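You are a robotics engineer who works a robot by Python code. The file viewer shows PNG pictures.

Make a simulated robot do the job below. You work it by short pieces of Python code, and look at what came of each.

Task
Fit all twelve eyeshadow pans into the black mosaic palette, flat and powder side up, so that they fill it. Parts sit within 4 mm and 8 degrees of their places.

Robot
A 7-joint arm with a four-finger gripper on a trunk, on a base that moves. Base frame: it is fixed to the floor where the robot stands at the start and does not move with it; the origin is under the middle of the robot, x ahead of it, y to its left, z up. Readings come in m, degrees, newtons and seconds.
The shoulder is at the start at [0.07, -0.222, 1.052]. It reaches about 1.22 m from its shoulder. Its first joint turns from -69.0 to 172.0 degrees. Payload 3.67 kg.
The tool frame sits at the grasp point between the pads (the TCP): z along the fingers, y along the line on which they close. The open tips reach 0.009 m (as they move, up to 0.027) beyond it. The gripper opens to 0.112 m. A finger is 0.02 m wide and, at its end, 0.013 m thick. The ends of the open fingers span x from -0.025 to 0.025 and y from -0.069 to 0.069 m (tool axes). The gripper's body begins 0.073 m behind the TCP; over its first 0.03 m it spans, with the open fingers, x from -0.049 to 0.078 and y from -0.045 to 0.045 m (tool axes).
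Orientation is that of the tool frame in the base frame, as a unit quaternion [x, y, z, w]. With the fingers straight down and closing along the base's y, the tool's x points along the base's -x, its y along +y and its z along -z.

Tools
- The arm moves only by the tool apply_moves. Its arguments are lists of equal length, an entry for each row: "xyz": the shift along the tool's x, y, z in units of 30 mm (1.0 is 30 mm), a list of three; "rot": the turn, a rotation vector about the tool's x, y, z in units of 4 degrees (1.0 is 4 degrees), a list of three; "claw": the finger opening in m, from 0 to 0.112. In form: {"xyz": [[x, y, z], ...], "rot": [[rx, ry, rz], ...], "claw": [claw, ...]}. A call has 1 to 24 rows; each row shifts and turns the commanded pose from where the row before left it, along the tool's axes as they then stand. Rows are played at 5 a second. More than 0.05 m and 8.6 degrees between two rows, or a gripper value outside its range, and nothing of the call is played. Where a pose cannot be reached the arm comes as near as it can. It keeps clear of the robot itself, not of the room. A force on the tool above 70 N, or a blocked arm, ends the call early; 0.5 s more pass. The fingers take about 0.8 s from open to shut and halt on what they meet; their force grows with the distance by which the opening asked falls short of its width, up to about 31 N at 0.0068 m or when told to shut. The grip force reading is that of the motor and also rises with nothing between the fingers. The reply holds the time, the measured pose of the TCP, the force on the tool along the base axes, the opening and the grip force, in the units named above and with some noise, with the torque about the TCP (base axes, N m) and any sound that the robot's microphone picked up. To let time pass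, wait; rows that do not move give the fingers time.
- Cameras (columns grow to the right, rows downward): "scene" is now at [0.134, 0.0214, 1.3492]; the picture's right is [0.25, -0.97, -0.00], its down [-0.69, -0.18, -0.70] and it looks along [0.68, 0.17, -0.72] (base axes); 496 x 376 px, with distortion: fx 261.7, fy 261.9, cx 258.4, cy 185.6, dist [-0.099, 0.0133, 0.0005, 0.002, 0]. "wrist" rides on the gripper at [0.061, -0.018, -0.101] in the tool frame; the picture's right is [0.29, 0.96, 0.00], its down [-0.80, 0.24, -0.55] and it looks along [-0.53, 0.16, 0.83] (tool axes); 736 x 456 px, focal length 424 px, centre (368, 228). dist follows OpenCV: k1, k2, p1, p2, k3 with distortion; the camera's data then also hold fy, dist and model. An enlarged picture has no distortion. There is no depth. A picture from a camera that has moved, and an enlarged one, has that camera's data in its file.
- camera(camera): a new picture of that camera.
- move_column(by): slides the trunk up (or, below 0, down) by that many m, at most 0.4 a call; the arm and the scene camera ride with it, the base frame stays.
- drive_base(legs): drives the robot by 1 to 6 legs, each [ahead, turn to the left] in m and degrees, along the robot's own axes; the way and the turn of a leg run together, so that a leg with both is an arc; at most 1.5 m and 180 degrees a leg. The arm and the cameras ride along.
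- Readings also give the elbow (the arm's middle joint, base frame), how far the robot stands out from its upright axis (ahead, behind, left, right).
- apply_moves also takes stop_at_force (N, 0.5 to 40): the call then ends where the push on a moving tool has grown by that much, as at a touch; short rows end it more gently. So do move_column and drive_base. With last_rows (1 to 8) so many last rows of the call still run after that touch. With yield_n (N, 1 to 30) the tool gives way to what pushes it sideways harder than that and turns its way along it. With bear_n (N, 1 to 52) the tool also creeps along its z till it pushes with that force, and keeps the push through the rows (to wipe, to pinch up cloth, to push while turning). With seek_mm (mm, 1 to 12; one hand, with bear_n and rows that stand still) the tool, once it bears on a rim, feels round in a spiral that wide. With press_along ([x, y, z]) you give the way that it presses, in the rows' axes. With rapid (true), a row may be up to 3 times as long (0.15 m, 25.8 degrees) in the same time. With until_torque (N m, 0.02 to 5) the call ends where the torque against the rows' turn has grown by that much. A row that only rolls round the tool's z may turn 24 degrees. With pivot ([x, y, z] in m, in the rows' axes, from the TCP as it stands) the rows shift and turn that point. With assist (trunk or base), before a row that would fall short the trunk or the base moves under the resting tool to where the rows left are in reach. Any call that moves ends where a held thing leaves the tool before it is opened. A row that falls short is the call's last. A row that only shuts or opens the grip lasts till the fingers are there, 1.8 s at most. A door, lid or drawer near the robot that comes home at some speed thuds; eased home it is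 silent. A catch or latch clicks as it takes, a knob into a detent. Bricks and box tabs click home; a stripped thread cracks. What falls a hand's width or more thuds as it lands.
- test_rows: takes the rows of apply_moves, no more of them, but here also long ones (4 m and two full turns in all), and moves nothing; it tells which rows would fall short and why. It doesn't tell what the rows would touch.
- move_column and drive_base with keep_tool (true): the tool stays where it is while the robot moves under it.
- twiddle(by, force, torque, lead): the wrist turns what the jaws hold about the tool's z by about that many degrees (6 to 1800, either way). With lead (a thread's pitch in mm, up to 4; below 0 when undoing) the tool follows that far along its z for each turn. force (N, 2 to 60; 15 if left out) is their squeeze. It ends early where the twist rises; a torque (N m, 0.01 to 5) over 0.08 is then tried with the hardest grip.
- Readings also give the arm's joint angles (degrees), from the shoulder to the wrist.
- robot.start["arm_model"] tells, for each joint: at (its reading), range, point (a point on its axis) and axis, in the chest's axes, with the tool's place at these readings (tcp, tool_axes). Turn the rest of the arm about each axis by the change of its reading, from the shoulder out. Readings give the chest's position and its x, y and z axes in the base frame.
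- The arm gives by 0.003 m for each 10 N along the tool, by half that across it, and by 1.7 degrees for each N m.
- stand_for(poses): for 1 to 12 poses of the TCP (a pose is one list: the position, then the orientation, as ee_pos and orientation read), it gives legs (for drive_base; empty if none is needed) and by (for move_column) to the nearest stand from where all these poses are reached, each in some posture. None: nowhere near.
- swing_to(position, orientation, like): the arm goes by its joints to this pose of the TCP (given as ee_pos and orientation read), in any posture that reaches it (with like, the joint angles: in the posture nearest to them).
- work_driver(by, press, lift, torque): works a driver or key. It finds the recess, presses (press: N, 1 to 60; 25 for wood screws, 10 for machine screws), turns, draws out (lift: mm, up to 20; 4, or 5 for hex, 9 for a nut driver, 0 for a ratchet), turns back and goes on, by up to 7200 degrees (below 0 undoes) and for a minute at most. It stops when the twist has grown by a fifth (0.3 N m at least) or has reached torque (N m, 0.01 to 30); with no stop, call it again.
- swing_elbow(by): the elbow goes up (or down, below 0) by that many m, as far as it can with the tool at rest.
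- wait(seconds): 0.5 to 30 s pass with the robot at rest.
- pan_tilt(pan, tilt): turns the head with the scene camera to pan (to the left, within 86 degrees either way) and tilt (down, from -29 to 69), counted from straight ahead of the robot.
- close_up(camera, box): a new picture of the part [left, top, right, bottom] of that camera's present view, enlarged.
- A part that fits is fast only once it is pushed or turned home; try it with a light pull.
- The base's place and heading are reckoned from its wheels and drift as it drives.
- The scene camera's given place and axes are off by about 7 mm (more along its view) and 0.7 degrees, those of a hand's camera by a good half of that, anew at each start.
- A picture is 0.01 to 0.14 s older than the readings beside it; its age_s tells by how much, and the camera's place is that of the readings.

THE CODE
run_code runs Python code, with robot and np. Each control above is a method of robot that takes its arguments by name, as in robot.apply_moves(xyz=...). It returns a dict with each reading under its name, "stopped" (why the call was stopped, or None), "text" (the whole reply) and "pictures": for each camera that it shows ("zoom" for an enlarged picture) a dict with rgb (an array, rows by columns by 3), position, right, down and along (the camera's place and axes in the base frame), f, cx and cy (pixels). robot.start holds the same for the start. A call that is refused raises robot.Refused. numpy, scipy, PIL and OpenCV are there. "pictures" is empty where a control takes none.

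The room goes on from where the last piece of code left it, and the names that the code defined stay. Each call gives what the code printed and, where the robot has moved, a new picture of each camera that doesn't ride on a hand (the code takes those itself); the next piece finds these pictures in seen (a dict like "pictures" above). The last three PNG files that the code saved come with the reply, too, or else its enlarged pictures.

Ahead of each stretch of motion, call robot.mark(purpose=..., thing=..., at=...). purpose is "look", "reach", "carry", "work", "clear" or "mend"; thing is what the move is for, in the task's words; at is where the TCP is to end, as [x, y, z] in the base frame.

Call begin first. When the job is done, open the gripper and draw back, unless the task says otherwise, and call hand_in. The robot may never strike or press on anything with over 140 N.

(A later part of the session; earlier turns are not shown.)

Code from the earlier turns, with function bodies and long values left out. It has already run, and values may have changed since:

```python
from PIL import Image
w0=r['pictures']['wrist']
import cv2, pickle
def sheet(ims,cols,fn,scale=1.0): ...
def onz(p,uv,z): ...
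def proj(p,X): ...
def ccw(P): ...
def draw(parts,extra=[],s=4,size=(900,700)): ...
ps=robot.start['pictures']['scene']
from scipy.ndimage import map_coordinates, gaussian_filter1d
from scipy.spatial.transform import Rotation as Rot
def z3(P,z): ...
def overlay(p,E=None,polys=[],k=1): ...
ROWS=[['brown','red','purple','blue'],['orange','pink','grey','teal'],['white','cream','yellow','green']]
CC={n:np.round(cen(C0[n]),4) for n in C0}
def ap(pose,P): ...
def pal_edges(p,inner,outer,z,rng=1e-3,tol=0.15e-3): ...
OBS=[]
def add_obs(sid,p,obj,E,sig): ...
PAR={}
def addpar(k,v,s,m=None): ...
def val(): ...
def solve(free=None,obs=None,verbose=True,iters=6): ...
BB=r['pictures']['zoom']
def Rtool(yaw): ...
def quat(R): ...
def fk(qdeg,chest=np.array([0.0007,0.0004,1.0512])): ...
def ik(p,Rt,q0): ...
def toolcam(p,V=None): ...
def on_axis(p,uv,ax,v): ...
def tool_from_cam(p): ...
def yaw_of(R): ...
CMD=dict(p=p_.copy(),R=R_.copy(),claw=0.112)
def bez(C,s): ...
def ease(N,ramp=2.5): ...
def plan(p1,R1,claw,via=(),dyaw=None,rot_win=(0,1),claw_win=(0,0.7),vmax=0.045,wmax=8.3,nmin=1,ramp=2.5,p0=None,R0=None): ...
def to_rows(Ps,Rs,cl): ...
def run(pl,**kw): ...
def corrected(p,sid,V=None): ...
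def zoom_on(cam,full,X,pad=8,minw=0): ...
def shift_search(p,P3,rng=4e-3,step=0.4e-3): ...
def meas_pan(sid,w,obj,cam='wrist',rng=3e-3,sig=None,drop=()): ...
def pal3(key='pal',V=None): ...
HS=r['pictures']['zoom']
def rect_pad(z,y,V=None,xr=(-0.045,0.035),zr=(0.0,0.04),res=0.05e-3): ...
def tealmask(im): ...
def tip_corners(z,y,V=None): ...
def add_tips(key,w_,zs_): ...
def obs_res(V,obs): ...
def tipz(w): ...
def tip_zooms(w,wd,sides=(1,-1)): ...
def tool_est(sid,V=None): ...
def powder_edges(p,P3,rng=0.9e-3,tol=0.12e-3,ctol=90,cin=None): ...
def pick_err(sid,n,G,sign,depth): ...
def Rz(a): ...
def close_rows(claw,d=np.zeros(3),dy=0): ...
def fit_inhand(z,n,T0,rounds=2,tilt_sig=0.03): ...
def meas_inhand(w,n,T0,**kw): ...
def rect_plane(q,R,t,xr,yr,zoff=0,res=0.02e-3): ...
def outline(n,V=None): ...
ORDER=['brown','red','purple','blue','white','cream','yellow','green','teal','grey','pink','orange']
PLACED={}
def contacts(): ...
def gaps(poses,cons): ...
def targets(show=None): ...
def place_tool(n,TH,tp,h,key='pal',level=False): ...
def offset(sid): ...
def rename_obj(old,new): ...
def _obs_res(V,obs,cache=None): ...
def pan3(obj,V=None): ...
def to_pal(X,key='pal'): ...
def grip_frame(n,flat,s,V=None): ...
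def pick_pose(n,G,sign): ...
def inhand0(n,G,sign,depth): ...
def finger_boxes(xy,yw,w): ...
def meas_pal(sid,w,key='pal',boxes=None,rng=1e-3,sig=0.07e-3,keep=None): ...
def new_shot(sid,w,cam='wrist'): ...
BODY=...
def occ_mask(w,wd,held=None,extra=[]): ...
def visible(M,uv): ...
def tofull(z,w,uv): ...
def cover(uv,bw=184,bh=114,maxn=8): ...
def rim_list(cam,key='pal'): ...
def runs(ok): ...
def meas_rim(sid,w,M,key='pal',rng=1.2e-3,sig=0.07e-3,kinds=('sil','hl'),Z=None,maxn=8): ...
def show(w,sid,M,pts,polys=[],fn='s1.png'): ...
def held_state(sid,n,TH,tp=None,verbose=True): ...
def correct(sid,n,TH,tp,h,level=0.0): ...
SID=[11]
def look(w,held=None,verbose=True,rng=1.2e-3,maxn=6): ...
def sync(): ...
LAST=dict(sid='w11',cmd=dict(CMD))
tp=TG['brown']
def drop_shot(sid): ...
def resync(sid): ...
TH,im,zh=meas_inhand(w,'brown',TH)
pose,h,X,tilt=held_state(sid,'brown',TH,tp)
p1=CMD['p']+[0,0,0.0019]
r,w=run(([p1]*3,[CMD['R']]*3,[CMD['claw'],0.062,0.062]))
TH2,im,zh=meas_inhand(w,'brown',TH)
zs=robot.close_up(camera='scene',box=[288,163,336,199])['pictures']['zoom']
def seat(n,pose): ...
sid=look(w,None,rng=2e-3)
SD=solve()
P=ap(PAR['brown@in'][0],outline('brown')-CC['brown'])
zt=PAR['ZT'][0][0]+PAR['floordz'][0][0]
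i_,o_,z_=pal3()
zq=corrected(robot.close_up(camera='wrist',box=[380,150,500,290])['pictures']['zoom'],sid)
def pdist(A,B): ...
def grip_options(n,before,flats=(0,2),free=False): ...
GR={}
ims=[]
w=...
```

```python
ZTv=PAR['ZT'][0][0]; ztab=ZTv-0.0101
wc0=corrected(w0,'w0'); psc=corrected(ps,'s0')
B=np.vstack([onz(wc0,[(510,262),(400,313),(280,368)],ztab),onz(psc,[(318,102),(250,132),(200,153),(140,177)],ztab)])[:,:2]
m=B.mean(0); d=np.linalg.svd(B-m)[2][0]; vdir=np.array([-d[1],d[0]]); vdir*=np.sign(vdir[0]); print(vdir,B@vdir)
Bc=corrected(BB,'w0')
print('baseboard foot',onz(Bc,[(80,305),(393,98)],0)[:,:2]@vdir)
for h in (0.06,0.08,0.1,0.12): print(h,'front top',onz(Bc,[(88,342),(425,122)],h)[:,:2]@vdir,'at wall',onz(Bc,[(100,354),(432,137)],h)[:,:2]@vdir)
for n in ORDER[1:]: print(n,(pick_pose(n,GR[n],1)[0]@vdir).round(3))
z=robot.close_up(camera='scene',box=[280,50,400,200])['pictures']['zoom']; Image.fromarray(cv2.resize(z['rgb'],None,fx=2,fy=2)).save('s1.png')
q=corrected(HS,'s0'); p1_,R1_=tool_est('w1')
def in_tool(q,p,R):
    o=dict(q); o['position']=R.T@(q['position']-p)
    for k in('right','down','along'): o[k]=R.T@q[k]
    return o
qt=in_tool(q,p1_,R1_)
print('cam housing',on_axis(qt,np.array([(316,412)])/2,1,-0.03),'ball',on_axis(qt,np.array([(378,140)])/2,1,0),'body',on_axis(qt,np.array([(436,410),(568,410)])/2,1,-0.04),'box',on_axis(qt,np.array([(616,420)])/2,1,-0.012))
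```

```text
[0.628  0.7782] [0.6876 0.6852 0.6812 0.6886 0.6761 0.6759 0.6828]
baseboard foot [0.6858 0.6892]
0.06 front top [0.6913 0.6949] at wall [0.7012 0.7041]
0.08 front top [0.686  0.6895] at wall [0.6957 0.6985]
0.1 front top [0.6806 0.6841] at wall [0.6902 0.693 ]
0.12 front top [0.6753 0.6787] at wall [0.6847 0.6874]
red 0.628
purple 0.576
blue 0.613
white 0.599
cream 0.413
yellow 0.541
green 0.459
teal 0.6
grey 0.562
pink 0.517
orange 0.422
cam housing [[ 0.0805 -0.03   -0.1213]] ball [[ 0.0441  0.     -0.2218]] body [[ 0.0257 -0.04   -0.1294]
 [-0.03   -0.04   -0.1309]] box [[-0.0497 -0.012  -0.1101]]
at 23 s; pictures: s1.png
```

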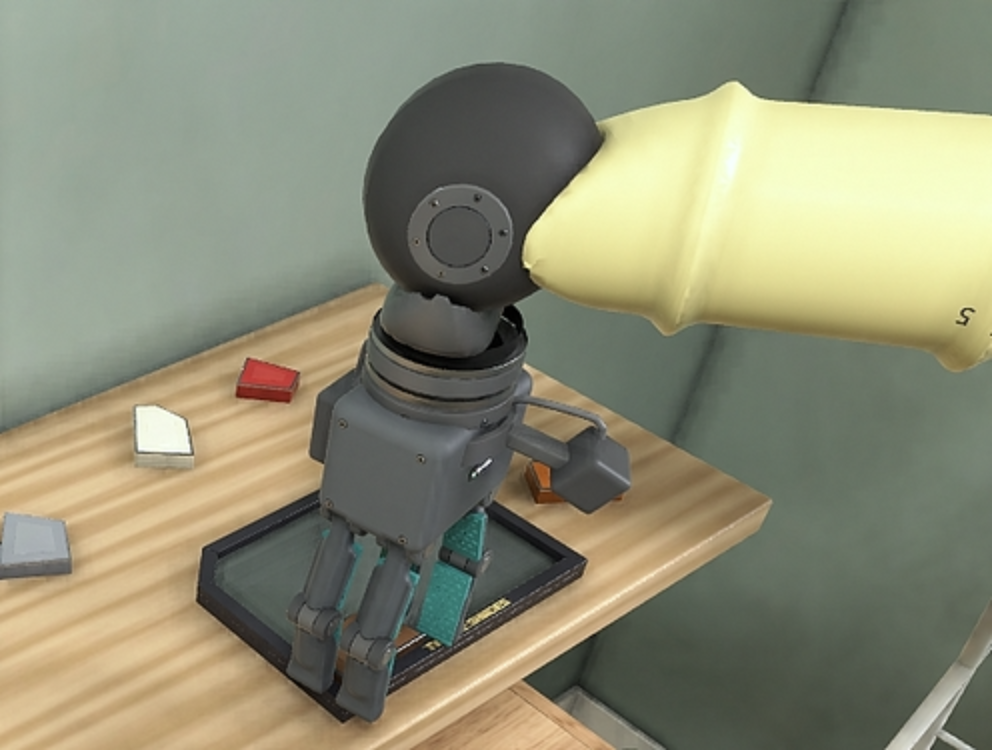

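```python
def arc(p1,R1,claw,h0,h1,dyaw=None,rot_win=(0.07,0.92),claw_win=(0.25,0.75),vmax=0.046,wmax=8.3,v0=0.009,v1=0.005,k=0.75,pull=np.zeros(3)):
    p0,R0=CMD['p'],CMD['R']; p1=np.array(p1,float); up=np.array([0,0,1.])
    C=[p0,p0+h0*up,p0+h0*up+pull*0,p1+h1*up+pull,p1+h1*up,p1]
    if dyaw is None: dyaw=(yaw_of(R1)-yaw_of(R0)+180)%360-180
    rest=Rot.from_matrix(R1@(Rz(dyaw)@R0).T).as_rotvec()
    s=np.linspace(0,1,1500); X=bez(C,s); x=np.clip((s-rot_win[0])/(rot_win[1]-rot_win[0]),0,1); f=0.5*x+0.5*x*x*(3-2*x); f=gaussian_filter1d(f,15,mode='nearest'); f=(f-f[0])/(f[-1]-f[0])
    ds=np.linalg.norm(np.diff(X,axis=0),axis=1); d0=np.cumsum(ds); d1=d0[-1]-d0
    vl=np.minimum(vmax,np.minimum(v0+k*d0,v1+k*d1)); th=np.abs(f[1:]*dyaw); wl=np.minimum(wmax,np.minimum(3.5+0.8*th,3+0.7*(abs(dyaw)-th)))
    cum=np.r_[0,np.cumsum(np.maximum(ds/vl,np.abs(np.diff(f)*dyaw)/wl)+1e-9)]; N=int(np.ceil(cum[-1]))
    sk=np.interp(np.arange(1,N+1)/N*cum[-1],cum,s); fk_=np.interp(sk,s,f)
    Rs=[Rot.from_rotvec(rest*a).as_matrix()@Rz(dyaw*a)@R0 for a in fk_]
    g=np.clip(((np.arange(N)+1)/N-claw_win[0])/(claw_win[1]-claw_win[0]),0,1); c0=CMD['claw']; cl=[]; last=c0
    if abs(claw-c0)<0.0032: claw=c0
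    for a in g:
        c=c0+(claw-c0)*a
        if a>=1 or (abs(c-last)>=0.0035 and abs(claw-c)>=0.0035): last=c
        cl.append(float(last))
    return list(bez(C,sk)),Rs,cl
HAND=np.array([(x,y) for x in(-0.03,0.03) for y in(-0.047,0.047)]+[(-0.05,-0.022),(-0.05,0.022),(0.083,-0.008),(0.076,-0.038)]+[(0.052*np.cos(a),0.052*np.sin(a)) for a in np.linspace(0,6.28,16)])
def wall_clear(pl):
    return min(0.696-((np.vstack([HAND,[(x,s*(c/2+0.021)) for x in(-0.026,0.026) for s in(1,-1)]])@R[:2,:2].T+p[:2])@vdir).max() for p,R,c in zip(*pl))
OFF=dict(p=np.zeros(3),R=np.eye(3))
def upd_off(sid): p,R=tool_est(sid); OFF.update(p=p-CMD['p'],R=R@CMD['R'].T)
def checked(pl,**kw):
    wc=wall_clear(pl); t=robot.test_rows(**to_rows(*pl))['text']; print('rows',len(pl[0]),'wall clearance %.0f mm'%(wc*1000),t)
    assert wc>0.006 and 'every row is in reach' in t
    return run(pl,**kw)
def table_shot(w,n,others=True):
    SID[0]+=1; sid='w%d'%SID[0]; new_shot(sid,w); PAR['shot_'+sid][2]=np.array([0.002,0.002,0.002,0.0012,0.0012,0.0012])
    im=meas_pan(sid,w,n,rng=4e-3); solve(['shot_'+sid,n],verbose=False); OBS[:]=[o for o in OBS if o['shot']!=sid]
    im=meas_pan(sid,w,n,rng=0.4e-3); solve(['shot_'+sid,n],verbose=False)
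    mine=[o for o in OBS if o['shot']==sid]; print(sid,'edges',len(mine),'res',np.round(obs_res(val(),mine).ravel()*1000,2),'shot',np.round(PAR['shot_'+sid][0]*1000,1))
    return sid,im
def reach(n,sign,depth,dyaw=None,h0=0.05,h1=0.05,extra=0.014,**kw):
    G=GR[n]; xy,yw=pick_pose(n,G,sign); tgt=np.r_[xy,PAR['ZT'][0][0]-depth+tipz(G[2])]
    robot.mark(purpose='reach',thing=n+' eyeshadow pan',at=tgt.tolist())
    if dyaw is not None: dyaw=dyaw+((yw-yaw_of(CMD['R'])-dyaw+180)%360-180)
    r,w=checked(arc(tgt-OFF['p']*0.7+[0,0,0.0005],Rtool(yw-yaw_of(OFF['R']@Rtool(0))*0.7),G[2]+extra,h0,h1,dyaw,**kw))
    sid,im=table_shot(w,n); d,dy=pick_err(sid,n,G,sign,depth); print('to correct',(d*1000).round(2),round(dy,2)); upd_off(sid)
    CUR.update(n=n,sign=sign,depth=depth,d=d,dy=dy,sid=sid,im=im,w=w); return r
CUR={}
upd_off(sid); print(OFF)
r=reach('red',1,0.005)
sheet([CUR['w']['rgb'],CUR['im']],2,'s1.png')
```

```text
{'p': array([-0.0008, -0.0006, -0.001 ]), 'R': array([[ 1.    , -0.001 , -0.0001],
       [ 0.001 ,  1.    , -0.0007],
       [ 0.0001,  0.0007,  1.    ]])}
rows 12 wall clearance 12 mm every row is in reach
rows 12 stopped None t 25.6 F [0.3, 0.3, -0.1] w 0.0523 ff 0.0 q [103.1, 10.0, 77.3, 66.2, 106.0, 85.5, -124.4] elbow [0.5778, -0.2781, 1.1618]
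  cam-cmd mm [-0.69 -0.04  0.89] [ 0.28 -0.23  0.3 ]  ee-cmd [ 0.1  -0.21 -0.44] chest [0.0012, -0.0008, 1.0501]
w18 edges 4 res [-0.06 -0.04  0.06  0.04 -0.02 -0.03  0.04  0.06] shot [ 0.7  1.4 -0.1 -1.5  0.8 -0.8]
to correct [ 1.59 -1.34 -1.23] -0.25
at 26 s; pictures: scene, s1.png
```

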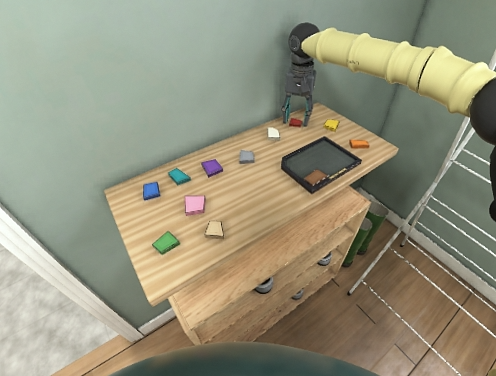

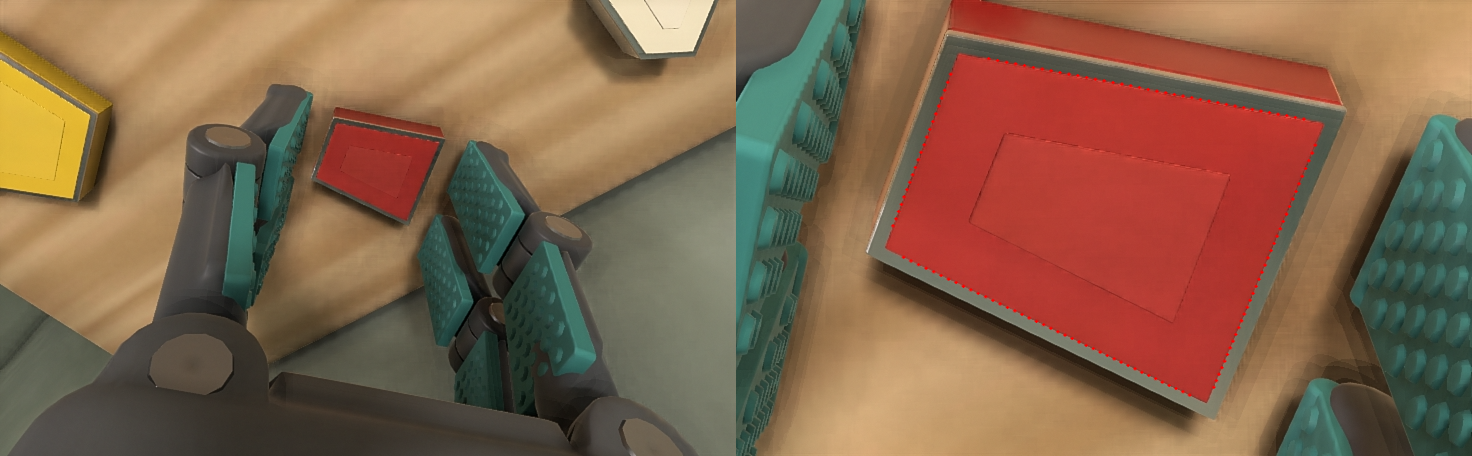

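```python
def scene_shot(ref=('green','cream','pink','blue','teal','purple','grey','white','yellow','orange'),inp=None,rim=True):
    SID[0]+=1; sid='s%d'%SID[0]; sc=robot.camera(camera='scene')['pictures']['scene']; new_shot(sid,sc,'scene'); ims=[]
    for n in ref: meas_pan(sid,sc,n,'scene')
    if ref: solve(['shot_'+sid],verbose=False)
    if rim:
        i_,o_,z_=pal3()
        for k,(u,v) in {'cut':(287,163),'far':(324,143),'right':(355,163),'near':(312,186)}.items():
            z=robot.close_up(camera='scene',box=[u-24,v-18,u+24,v+18])['pictures']['zoom']; E=pal_edges(corrected(z,sid),i_,o_,z_,tol=0.2e-3)
            E={a:b for a,b in E.items() if a[2]=='sil' and len(b)>20 and (a[0]=='out' or len(PLACED)<2)}; add_obs(sid,z,'pal',E,0.12e-3); ims.append(overlay(z,E))
    for n in (inp or []): ims.append(meas_pan(sid,sc,n+'@in','scene',rng=1.2e-3))
    return sid,ims
s_,ims=scene_shot(inp=['brown'])
SD=solve(); sync()
for k in ('dp','ZT','rimdz','floordz','palgeo','pal'): print(k,PAR[k][0],'+-',SD[k])
print(PLACED)
zb=corrected(robot.close_up(camera='scene',box=[296,163,336,193])['pictures']['zoom'],s_)
Image.fromarray(cv2.resize(zb['rgb'],None,fx=2.5,fy=2.5,interpolation=cv2.INTER_CUBIC)).save('s2.png')
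def grip():
    n=CUR['n']; G=GR[n]; d,dy=pick_err(CUR['sid'],n,G,CUR['sign'],CUR['depth']); p1=CMD['p']+d; R1=Rz(dy)@CMD['R']
    r,w=run(([p1]*2,[R1]*2,[CMD['claw'],G[2]-0.007]))
    TH,im,zh=meas_inhand(w,n,inhand0(n,G,CUR['sign'],CUR['depth'])); CUR.update(TH=TH,im=im,w=w,zh=zh)
    print('depth %.2f'%((tipz(r['gripper_width'])-TH[1][2])*1000),'planned width %.1f'%(G[2]*1000)); return r
r=grip()
sheet([CUR['w']['rgb'],CUR['im']],2,'s1.png')
```

```text
rms mm 0.07525645742143318
dp [2.1423] +- [0.1533]
ZT [0.8907] +- [0.0006]
rimdz [0.0024] +- [0.0003]
floordz [0.0079] +- [0.0003]
palgeo [173.0573 120.8114  18.2986   8.5466] +- [0.2225 0.1861 0.1118 0.171 ]
pal [ 0.6989  0.0019 -0.675 ] +- [0.0003 0.0003 0.0008]
{'brown': array([-0.0598, -0.0435,  0.0042])}
rows 2 stopped None t 26.3 F [-0.2, 0.2, -0.1] w 0.0385 ff 19.8 q [103.0, 10.0, 77.2, 65.9, 105.9, 85.4, -124.1] elbow [0.5794, -0.2773, 1.1561]
  cam-cmd mm [-1.03  0.12  0.37] [ 0.26 -0.22  0.  ]  ee-cmd [-0.28  1.04 -0.35] chest [0.0012, -0.0009, 1.0501]
in hand: turn [ 0.43 -0.64  0.5 ] shift [ 0.61 -0.03 -0.01] sd [0.38 0.27 0.14] [0.09 0.03 0.21] res [ 0.03 -0.04  0.01 -0.   -0.01  0.01 -0.01  0.01] {0: 16, 1: 41, 2: 35, 3: 37}
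depth 4.95 planned width 38.0
at 26 s; pictures: scene, s2.png, s1.png
```

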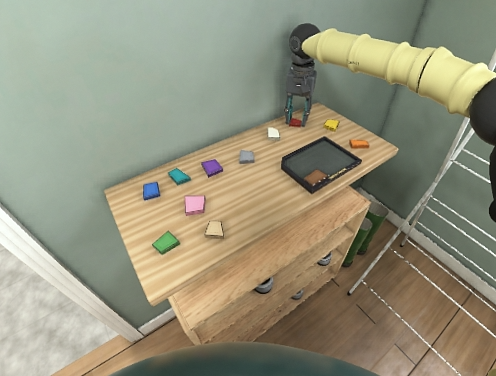

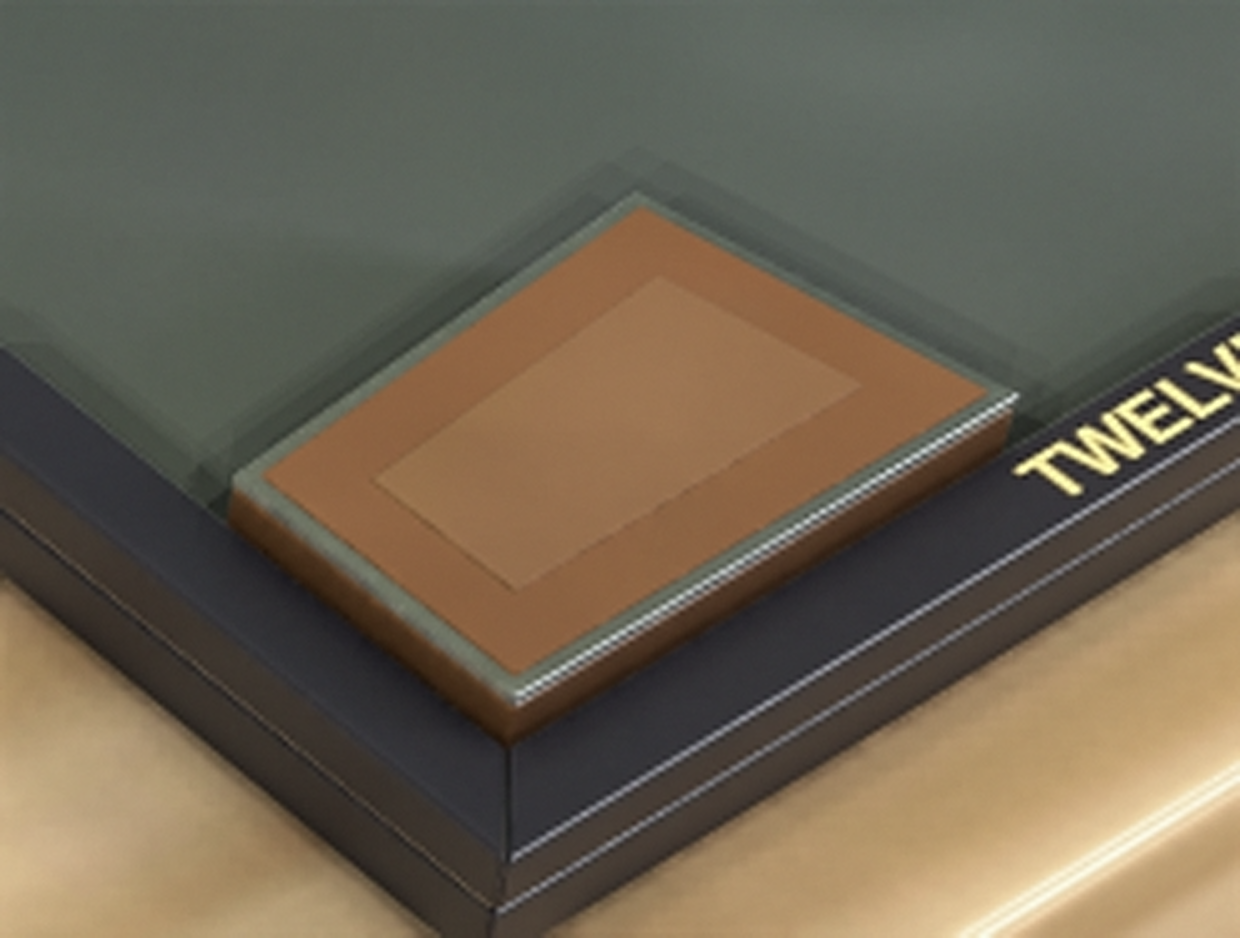

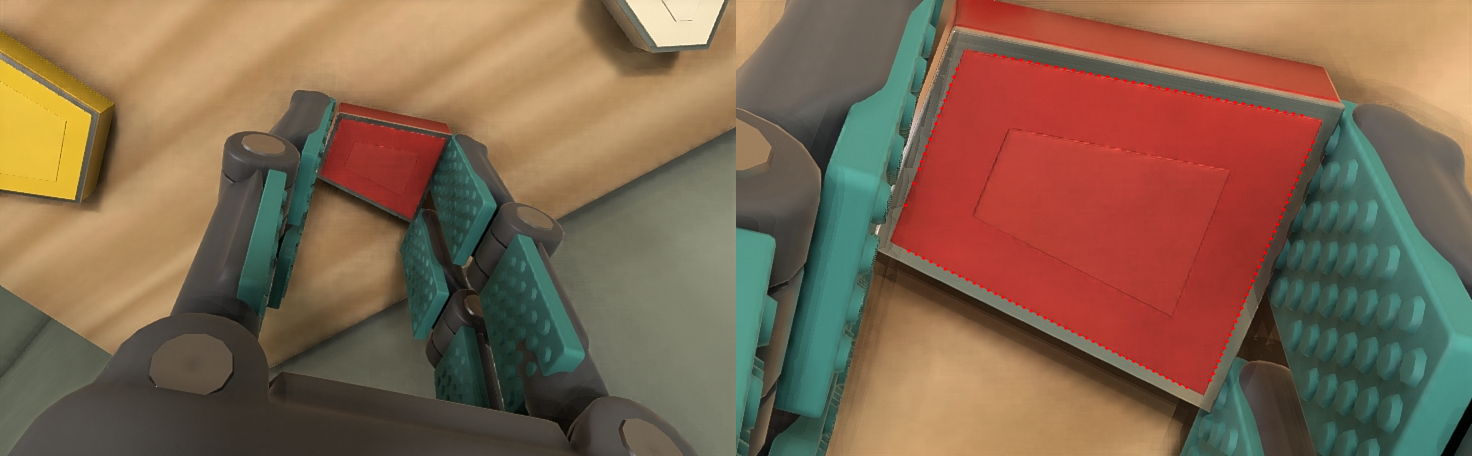

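```python
def flat_gap(n,TH):
    G=GR[n]; P=z3(outline(n)-CC[n],0)@TH[0].T+TH[1]; ang=[abs(np.degrees(np.arctan((P[(i+1)%len(P),1]-P[i,1])/(P[(i+1)%len(P),0]-P[i,0])))) for i in range(len(P))]; i=int(np.argmin(ang))
    print('flat edge ends (x,y) mm',np.round(P[[i,(i+1)%len(P)],:2]*1000,2).tolist(),'angle %.2f'%ang[i])
w=robot.camera(camera='wrist')['pictures']['wrist']
TH,im,zh=meas_inhand(w,'red',inhand0('red',GR['red'],1,0.005),tilt_sig=0.003); flat_gap('red',TH); flat_gap('red',CUR['TH'])
z=robot.close_up(camera='wrist',box=[380,125,480,235])['pictures']['zoom']
Image.fromarray(cv2.resize(z['rgb'],None,fx=2,fy=2,interpolation=cv2.INTER_CUBIC)).save('s1.png')
print(w['age_s'],CUR['w']['age_s'],CUR['zh']['age_s'])
```

```text
in hand: turn [ 0.2  -0.34  0.45] shift [ 0.64 -0.07 -0.09] sd [0.16 0.14 0.11] [0.06 0.03 0.14] res [-0.01 -0.02  0.03  0.01 -0.02 -0.01  0.02  0.03] {0: 17, 1: 41, 2: 35, 3: 37}
flat edge ends (x,y) mm [[-9.64, 18.79], [25.63, 19.07]] angle 0.46
flat edge ends (x,y) mm [[-9.68, 18.8], [25.58, 19.12]] angle 0.51
0.025 0.025 0.025
at 26 s; pictures: s1.png
```

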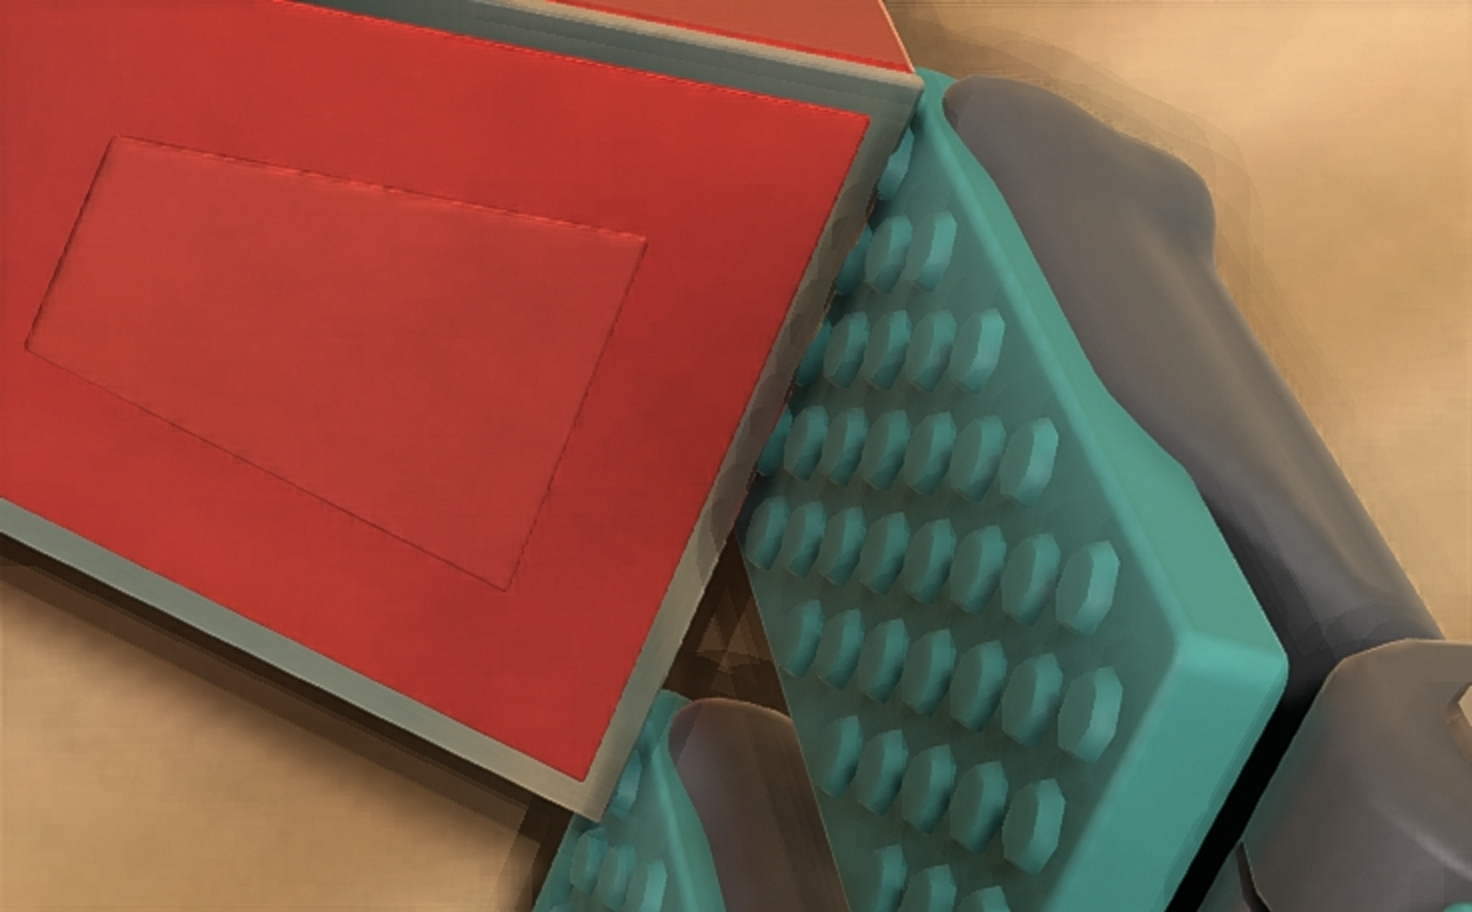

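```python
TG=targets('red'); CUR['TH']=TH
pt,Rt=place_tool('red',TH,TG['red'],0.0)
robot.mark(purpose='carry',thing='red eyeshadow pan',at=pt.tolist())
r,w=run(plan(CMD['p']+[0,0,0.006],CMD['R'],CMD['claw'],nmin=2,ramp=1))
TH2,im,zh=meas_inhand(w,'red',TH,tilt_sig=0.03); flat_gap('red',TH2)
q=toolcam(zh); P=outline('red')-CC['red']; top=z3(P,0)@TH2[0].T+TH2[1]
z=robot.close_up(camera='wrist',box=[320,85,460,160])['pictures']['zoom']
Image.fromarray(overlay(toolcam(z),None,[z3(P,h)@TH2[0].T+TH2[1] for h in(-0.0101,-0.012)],k=2)).save('s1.png')
```

```text
planned gaps red [('wall', [0.57, 0.57]), ('brown', [0.97, 0.82]), ('purple', [0.89, 0.87]), ('pink', [1.03, 0.98]), ('grey', [1.01, 1.0])] min all 0.34
rows 2 stopped None t 27.2 F [-0.4, 0.2, 0.2] w 0.0385 ff 30.2 q [103.2, 9.9, 77.3, 65.6, 106.1, 85.8, -124.3] elbow [0.5792, -0.2755, 1.1604]
  cam-cmd mm [0.08 0.85 0.19] [ 0.38 -0.3   0.12]  ee-cmd [ 1.22  0.64 -1.55] chest [0.0013, -0.001, 1.0501]
in hand: turn [ 0.21 -0.3   0.03] shift [-0.02  0.03  0.1 ] sd [0.38 0.27 0.14] [0.09 0.03 0.21] res [ 0.02 -0.03  0.01 -0.01 -0.01  0.01 -0.01  0.02] {0: 17, 1: 41, 2: 35, 3: 37}
flat edge ends (x,y) mm [[-9.67, 18.81], [25.59, 19.11]] angle 0.49
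at 27 s; pictures: scene, s1.png
```

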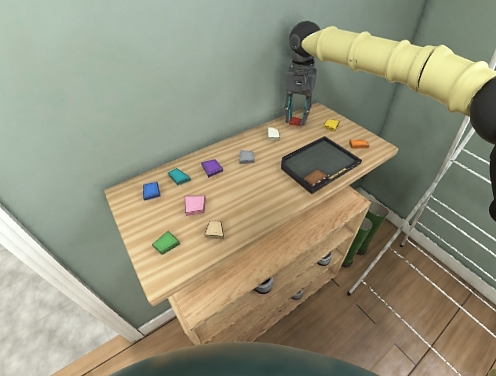

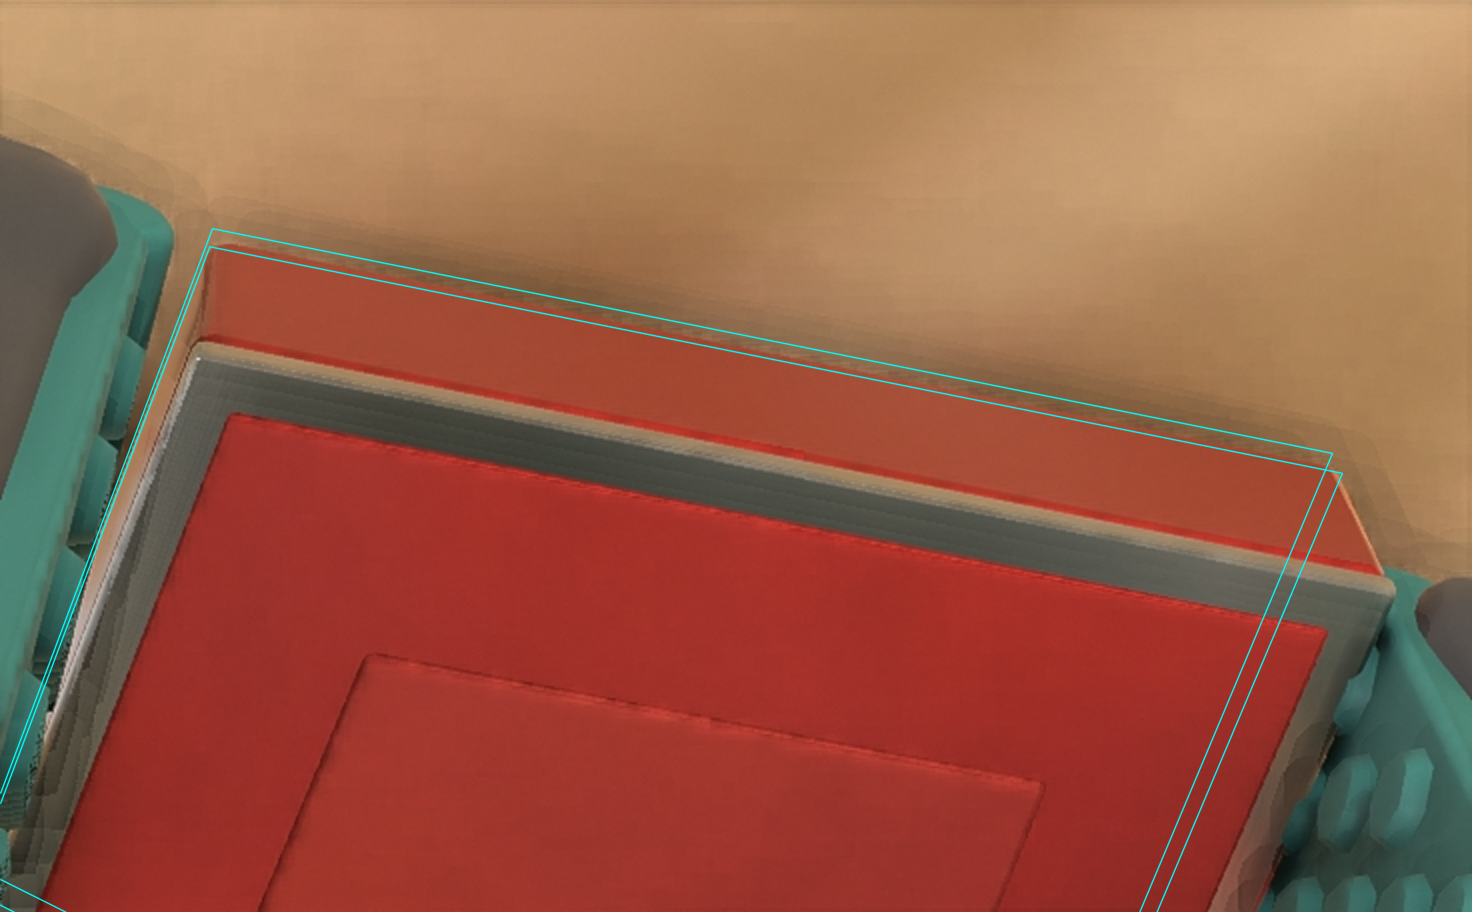

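```python
POFF=dict(p=np.zeros(3),yaw=0.0)
def carry(h=0.0135,dyaw=None,h0=0.032,h1=0.014,mark=True,**kw):
    n=CUR['n']; TH=CUR['TH']; TG=targets(n); CUR['tp']=TG[n]; pt,Rt=place_tool(n,TH,TG[n],h)
    if mark: robot.mark(purpose='carry',thing=n+' eyeshadow pan',at=(pt-[0,0,h]).tolist())
    if dyaw is not None: dyaw=dyaw+((yaw_of(Rt)-yaw_of(CMD['R'])-dyaw+180)%360-180)
    kw.setdefault('vmax',0.038); kw.setdefault('v0',0.006); kw.setdefault('v1',0.004); kw.setdefault('k',0.6)
    r,w=checked(arc(pt-OFF['p']*0.6,Rtool(yaw_of(Rt)),CMD['claw'],h0,h1,dyaw,**kw))
    LAST['sid']=None; return inspect(w,2.2e-3)
def inspect(w,rng=1.2e-3):
    n=CUR['n']; TH,im,zh=meas_inhand(w,n,CUR['TH'],tilt_sig=0.01); CUR.update(TH=TH,im=im,w=w)
    sid=look(w,(n,TH),rng=rng); CUR['sid']=sid; upd_off(sid); CUR['state']=held_state(sid,n,TH,CUR['tp']); return sid
CUR['TH']=TH2
sid=carry(mark=False,h0=0.028)
show(CUR['w'],sid,LAST['M'],LAST['pts'])
```

```text
planned gaps red [('wall', [0.57, 0.57]), ('brown', [0.97, 0.82]), ('purple', [0.89, 0.87]), ('pink', [1.03, 0.98]), ('grey', [1.01, 1.0])] min all 0.34
rows 11 wall clearance 12 mm every row is in reach
rows 11 stopped None t 29.9 F [-1.0, -0.6, -1.2] w 0.0385 ff 30.7 q [112.5, 32.4, 74.6, 109.2, 107.1, 81.3, -74.2] elbow [0.4953, -0.4676, 1.2184]
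  cam-cmd mm [-1.53  0.69  0.42] [-0.04  0.04  0.32]  ee-cmd [ 0.95  0.81 -0.15] chest [-0.0005, 0.0005, 1.0495]
in hand: turn [0.07 0.09 0.08] shift [ 0.02 -0.01 -0.04] sd [0.46 0.49 0.19] [0.18 0.14 0.42] res [ 0.01 -0.01  0.   -0.   -0.01  0.01] {1: 30, 2: 35, 3: 37}
w20 edges 11 rms 0.127 big [('pal', ('in', 2, 'hl'), [-0.34, -0.35])] shot [ 0.4 -0.6 -1.8  0.7  0.5 -0.5]
held: height 13.37 tilt [-0.2   0.72] tips over rim at seat 0.61 off [-0.1   0.81  0.14] gaps [('wall', [1.35, 1.42]), ('brown', [0.99, 0.9])]
at 30 s; pictures: scene, s1.png
```

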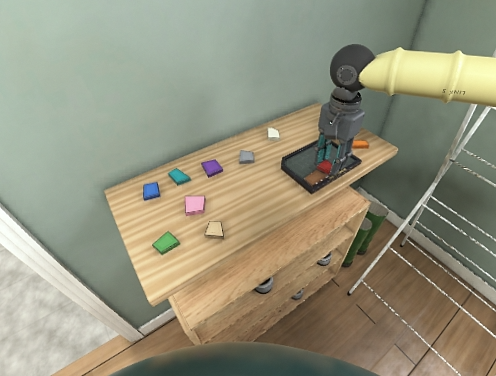

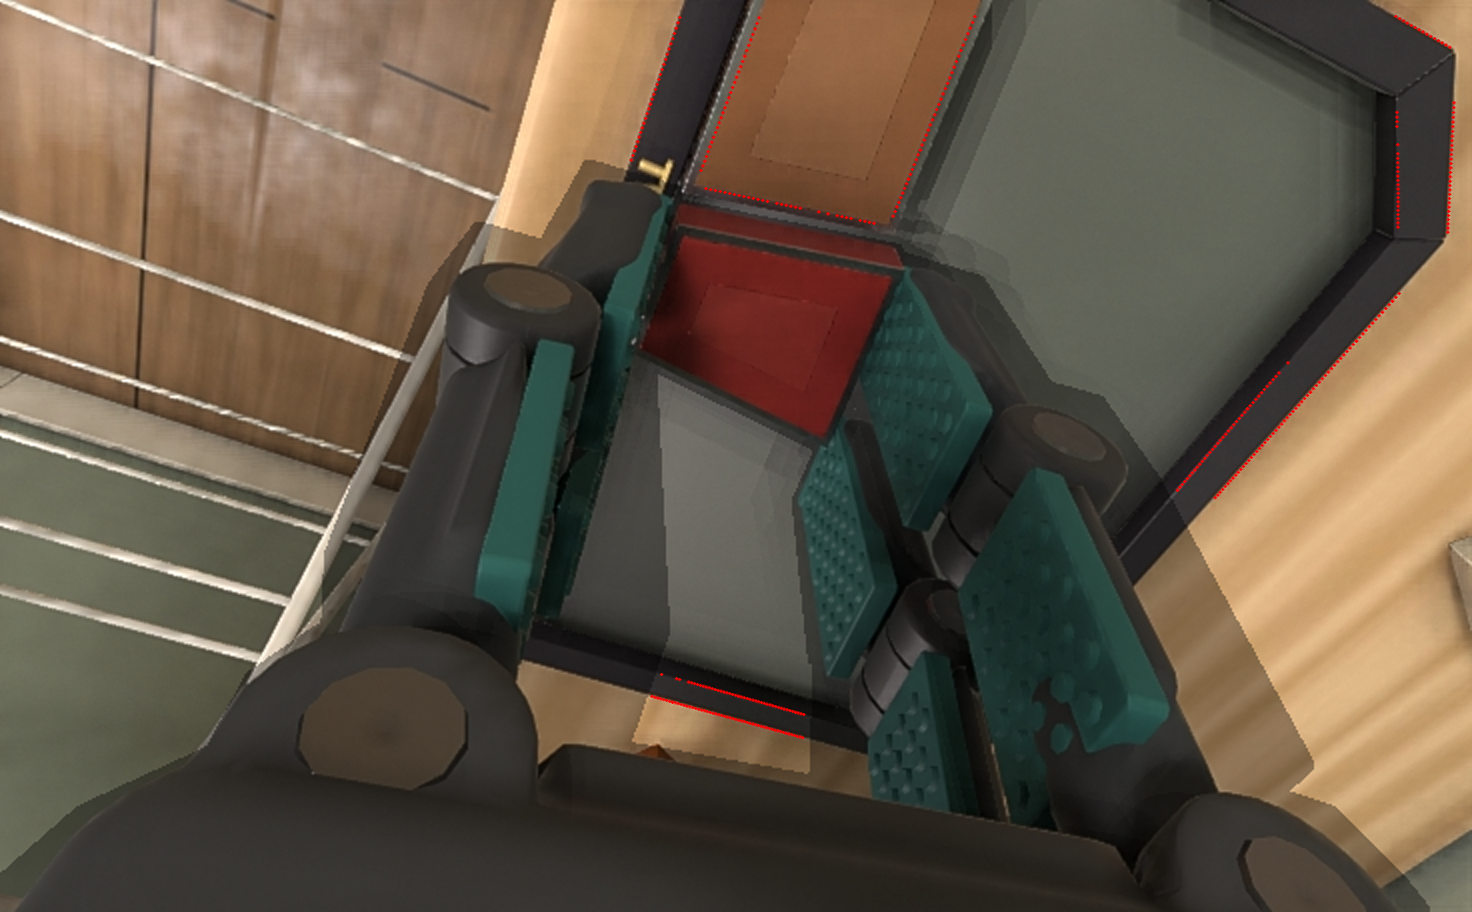

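```python
def occ_mask(w,wd,held=None,extra=[]):
    q=toolcam(w); M=np.zeros((456,736),np.uint8); cv2.fillPoly(M,[BODY],1); tz=tipz(wd); h=wd/2; H=[]
    box=lambda xs,ys,zs:[(x,y,z) for x in xs for y in ys for z in zs]
    for s in(1,-1):
        for xs in((0.004,0.026),(-0.026,-0.004)):
            H.append(box(xs,(s*(h-0.0003),s*(h+0.0135)),(tz,tz-0.04)))
            H.append(box(xs,(s*(h+0.001),s*(h+0.020)),(tz-0.037,tz-0.054))+box(xs,(s*0.0205,s*0.035),(-0.066,)))
    if held is not None:
        n,T=held; P=outline(n)-CC[n]; H.append(np.vstack([z3(P,0),z3(P,-0.01)])@T[0].T+T[1])
    for X in H: cv2.fillConvexPoly(M,cv2.convexHull(np.round(proj(q,np.array(X))).astype(np.int32)),1)
    for uv in extra: cv2.fillConvexPoly(M,cv2.convexHull(np.round(uv).astype(np.int32)),1)
    return cv2.dilate(M,np.ones((5,5),np.uint8))
def full(verbose=True):
    for o in OBS:
        if o['obj'].startswith('pal') and o['edge'][2]=='hl': o['sig']=max(o['sig'],0.25e-3)
    SD=solve(verbose=False,iters=4); sync(); V=val()
    print('fit rms %.3f'%(np.sqrt((obs_res(V,OBS)**2).mean())*1000),{k:np.round(V[k]*(1000 if k in('rimdz','floordz') else 1),3).tolist() for k in('dp','rimdz','floordz','palgeo')},V['lay'][:2].round(2))
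def gap_report():
    cons=[c for c in contacts() if c[0] in PLACED and (c[2]=='wall' or c[2] in PLACED)]
    print([(c[0],c[2],v.round(2).tolist()) for c,v in zip(cons,gaps(PLACED,cons)*1000)])
full(); gap_report()
CUR['tp']=targets('red')['red']; held_state(sid,'red',CUR['TH'],CUR['tp'])
def step(h,stop=None,level=0.0,vmax=0.004,nmin=2):
    n=CUR['n']; p1,R1=correct(CUR['sid'],n,CUR['TH'],CUR['tp'],h,level)
    r,w=run(plan(p1,R1,CMD['claw'],vmax=vmax,nmin=nmin,ramp=1),**({'stop_at_force':stop} if stop else {}))
    if r['stopped']: LAST['sid']=None
    sid=inspect(w,2e-3 if r['stopped'] else 1.3e-3)
    if r['stopped']: resync(sid); upd_off(sid)
    return r
r=step(0.0115,level=0.5)
show(CUR['w'],CUR['sid'],LAST['M'],LAST['pts'])
```

```text
fit rms 0.079 {'dp': [2.122], 'rimdz': [2.456], 'floordz': [8.086], 'palgeo': [173.015, 120.754, 18.321, 8.6]} [172.71 120.82]
[('brown', 'wall', [0.62, 0.89]), ('brown', 'wall', [0.27, 0.42])]
planned gaps red [('wall', [0.55, 0.55]), ('brown', [0.98, 0.81]), ('purple', [0.89, 0.86]), ('pink', [1.01, 0.96]), ('grey', [1.0, 0.98])] min all 0.27
held: height 13.44 tilt [-0.18  0.72] tips over rim at seat 0.65 off [-0.13  0.79  0.14] gaps [('wall', [1.31, 1.37]), ('brown', [0.95, 0.88])]
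rows 2 stopped None t 30.5 F [0.2, -0.8, -0.4] w 0.0385 ff 29.9 q [112.3, 32.8, 74.7, 109.6, 106.6, 80.5, -74.2] elbow [0.495, -0.4755, 1.2144]
  cam-cmd mm [-0.14  0.82 -0.83] [ 0.44 -0.34  0.46]  ee-cmd [ 0.83 -0.64 -0.76] chest [-0.0004, 0.0002, 1.0495]
in hand: turn [0.03 0.05 0.  ] shift [ 0.   -0.02  0.02] sd [0.46 0.49 0.19] [0.18 0.14 0.42] res [ 0.01 -0.01  0.   -0.   -0.01  0.01] {1: 31, 2: 35, 3: 37}
w21 edges 11 rms 0.146 big [('pal', ('in', 2, 'hl'), [-0.41, -0.39]), ('pal', ('in', 3, 'hl'), [0.27, 0.01])] shot [-3.7  1.4 -2.2  0.1  0.3  1.2]
held: height 11.75 tilt [-0.31  0.11] tips over rim at seat 0.63 off [0.74 0.66 0.1 ] gaps [('wall', [1.19, 1.23]), ('brown', [1.8, 1.69])]
at 31 s; pictures: scene, s1.png
```

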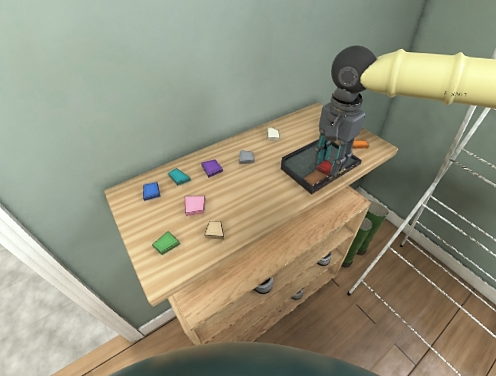

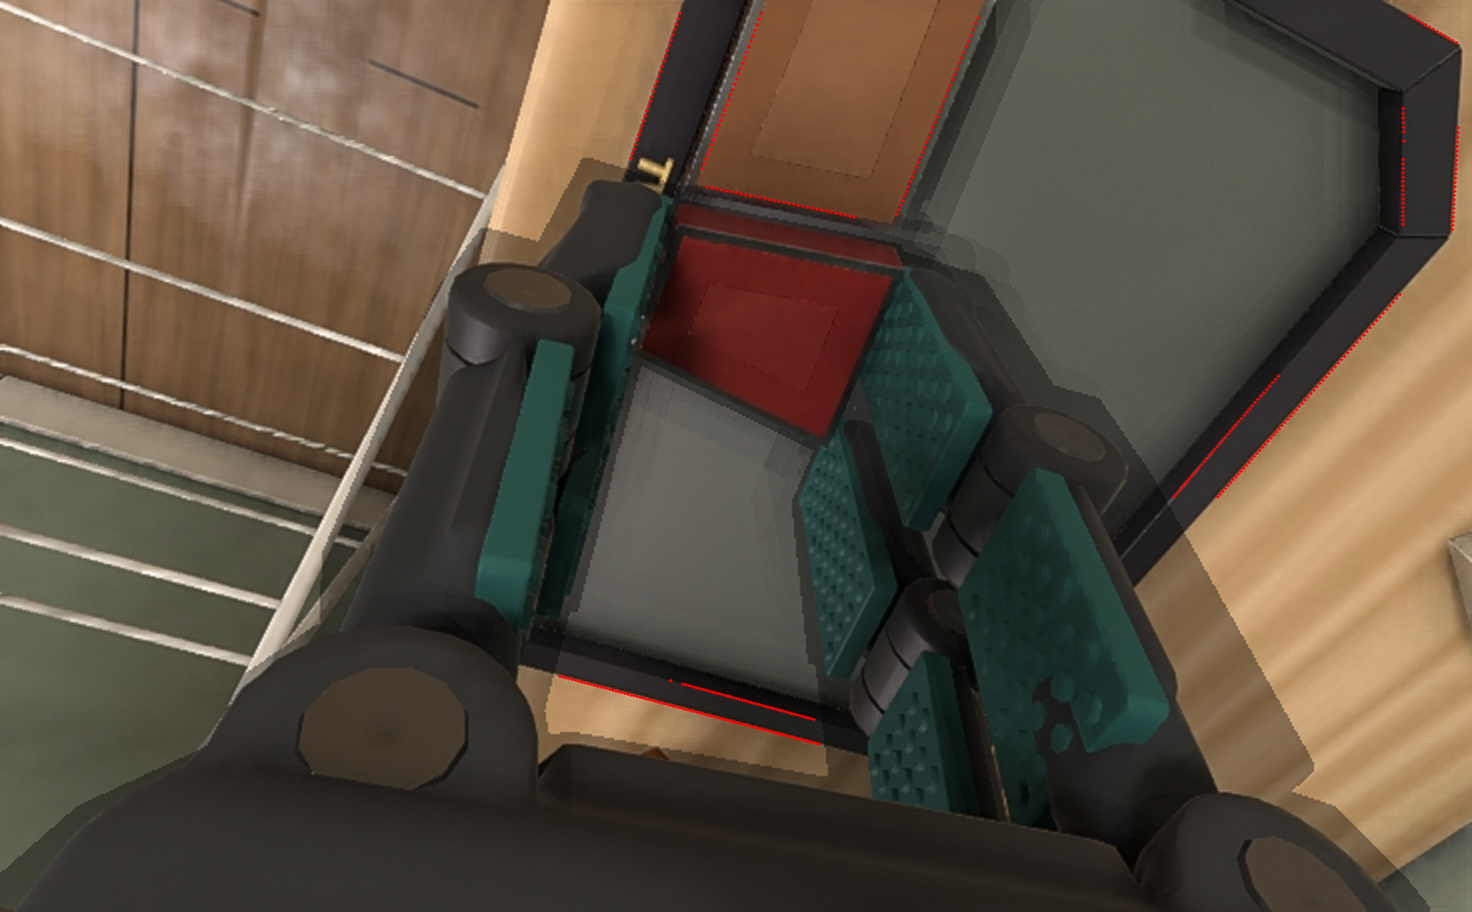

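```python
r=step(0.0058,stop=5)
```

```text
rows 2 stopped None t 31.4 F [0.1, -0.5, -0.3] w 0.0385 ff 30.3 q [112.0, 32.8, 74.4, 109.9, 106.2, 80.2, -73.9] elbow [0.4971, -0.4747, 1.2094]
  cam-cmd mm [-0.2   0.19 -0.28] [ 0.35 -0.31  0.53]  ee-cmd [ 1.23 -0.77 -0.91] chest [-0.0004, 0.0005, 1.0495]
in hand: turn [-0.01  0.02 -0.01] shift [-0.   -0.    0.01] sd [0.46 0.49 0.19] [0.18 0.14 0.42] res [ 0.01 -0.01  0.   -0.   -0.01  0.01] {1: 31, 2: 35, 3: 37}
w22 edges 9 rms 0.145 big [('pal', ('in', 2, 'hl'), [-0.43, -0.39])] shot [-0.9  0.1 -2.4 -0.   0.4 -0.2]
held: height 4.98 tilt [-0.35  0.02] tips over rim at seat 0.64 off [ 0.16 -0.5   0.07] gaps [('wall', [0.03, 0.06]), ('brown', [1.01, 0.89])]
at 31 s; pictures: scene, 242_zoom.png, 243_zoom.png, 244_zoom.png
```

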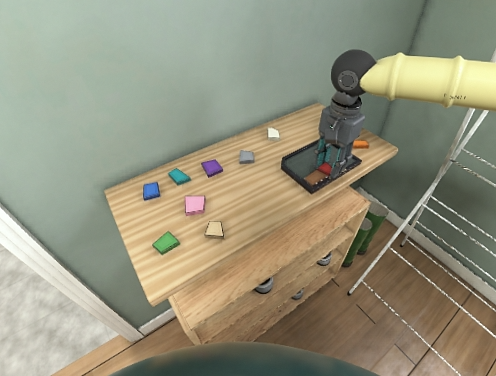

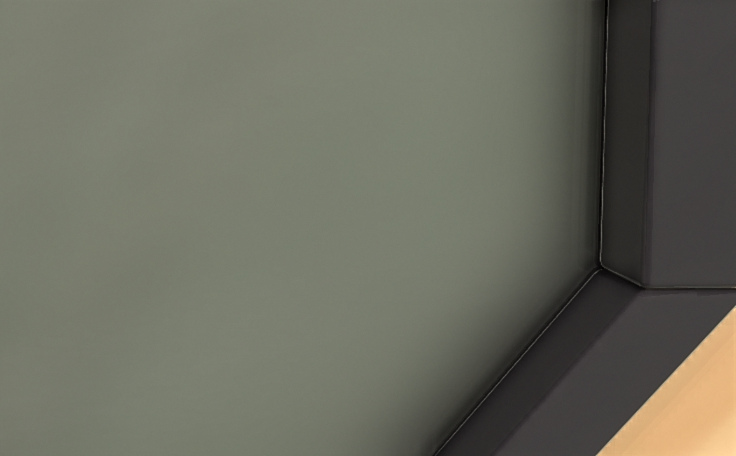

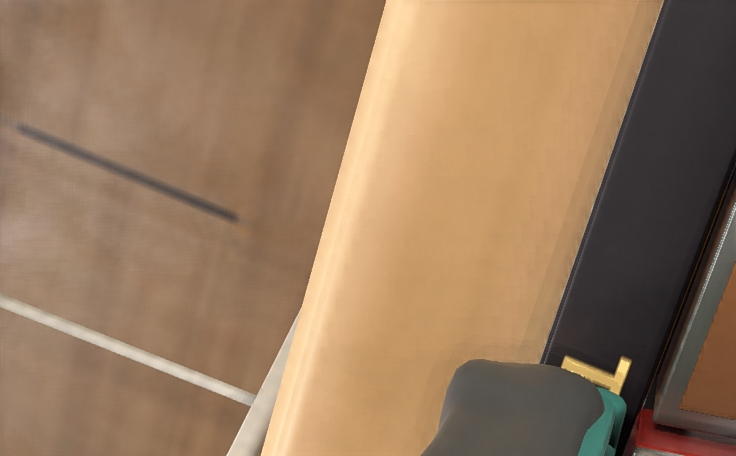

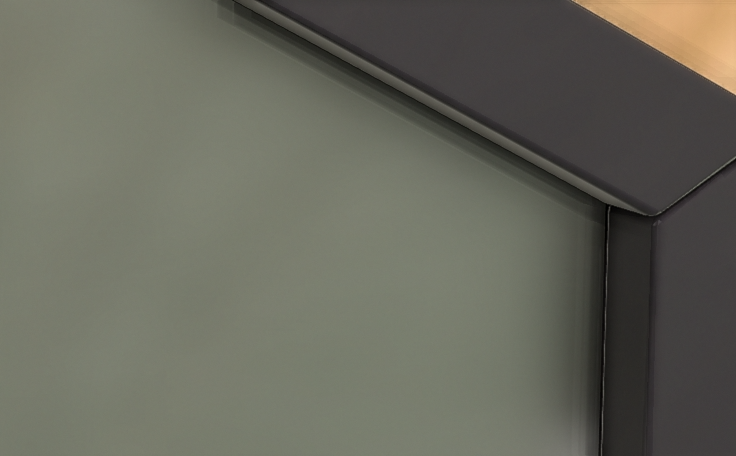

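```python
def lower(h,stop=4,vmax=0.003,gain=1.0,first=0.0004):
    n=CUR['n']; p1,R1=correct(CUR['sid'],n,CUR['TH'],CUR['tp'],h); p1[:2]=CMD['p'][:2]+gain*(p1[:2]-CMD['p'][:2])
    z0=CMD['p'][2]-first; N=int(np.ceil((z0-p1[2])/vmax)); Ps=[np.r_[p1[:2],z] for z in np.linspace(z0,p1[2],N+1)]
    r,w=run((Ps,[R1]*len(Ps),[CMD['claw']]*len(Ps)),stop_at_force=stop)
    if r['stopped']: LAST['sid']=None
    sid=inspect(w,2e-3 if r['stopped'] else 1.3e-3)
    if r['stopped']: resync(sid); upd_off(sid)
    return r
r=lower(0.0003)
show(CUR['w'],CUR['sid'],LAST['M'],LAST['pts'])
```

```text
rows 3 stopped None t 32.2 F [1.3, 0.3, 3.4] w 0.0385 ff 29.6 q [111.8, 32.7, 74.2, 109.8, 106.0, 79.9, -73.4] elbow [0.4997, -0.4718, 1.2094]
  cam-cmd mm [ 1.4   0.61 -0.54] [ 0.21 -0.34  0.08]  ee-cmd [ 1.94 -1.65  0.57] chest [-0.0004, 0.0004, 1.0495]
in hand: turn [-0.02  0.01 -0.01] shift [-0.01  0.    0.01] sd [0.46 0.49 0.19] [0.18 0.14 0.42] res [ 0.01 -0.01  0.   -0.   -0.01  0.01] {1: 31, 2: 35, 3: 37}
w23 edges 10 rms 0.165 big [('pal', ('in', 1, 'hl'), [0.35, 0.25]), ('pal', ('in', 2, 'hl'), [-0.35, -0.38])] shot [ 2.3  0.6  1.6 -0.5  0.   1.6]
held: height 1.79 tilt [-0.35 -0.04] tips over rim at seat 0.64 off [ 0.85  0.78 -0.21] gaps [('wall', [1.37, 1.29]), ('brown', [2.04, 1.72])]
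at 32 s; pictures: scene, s1.png
```

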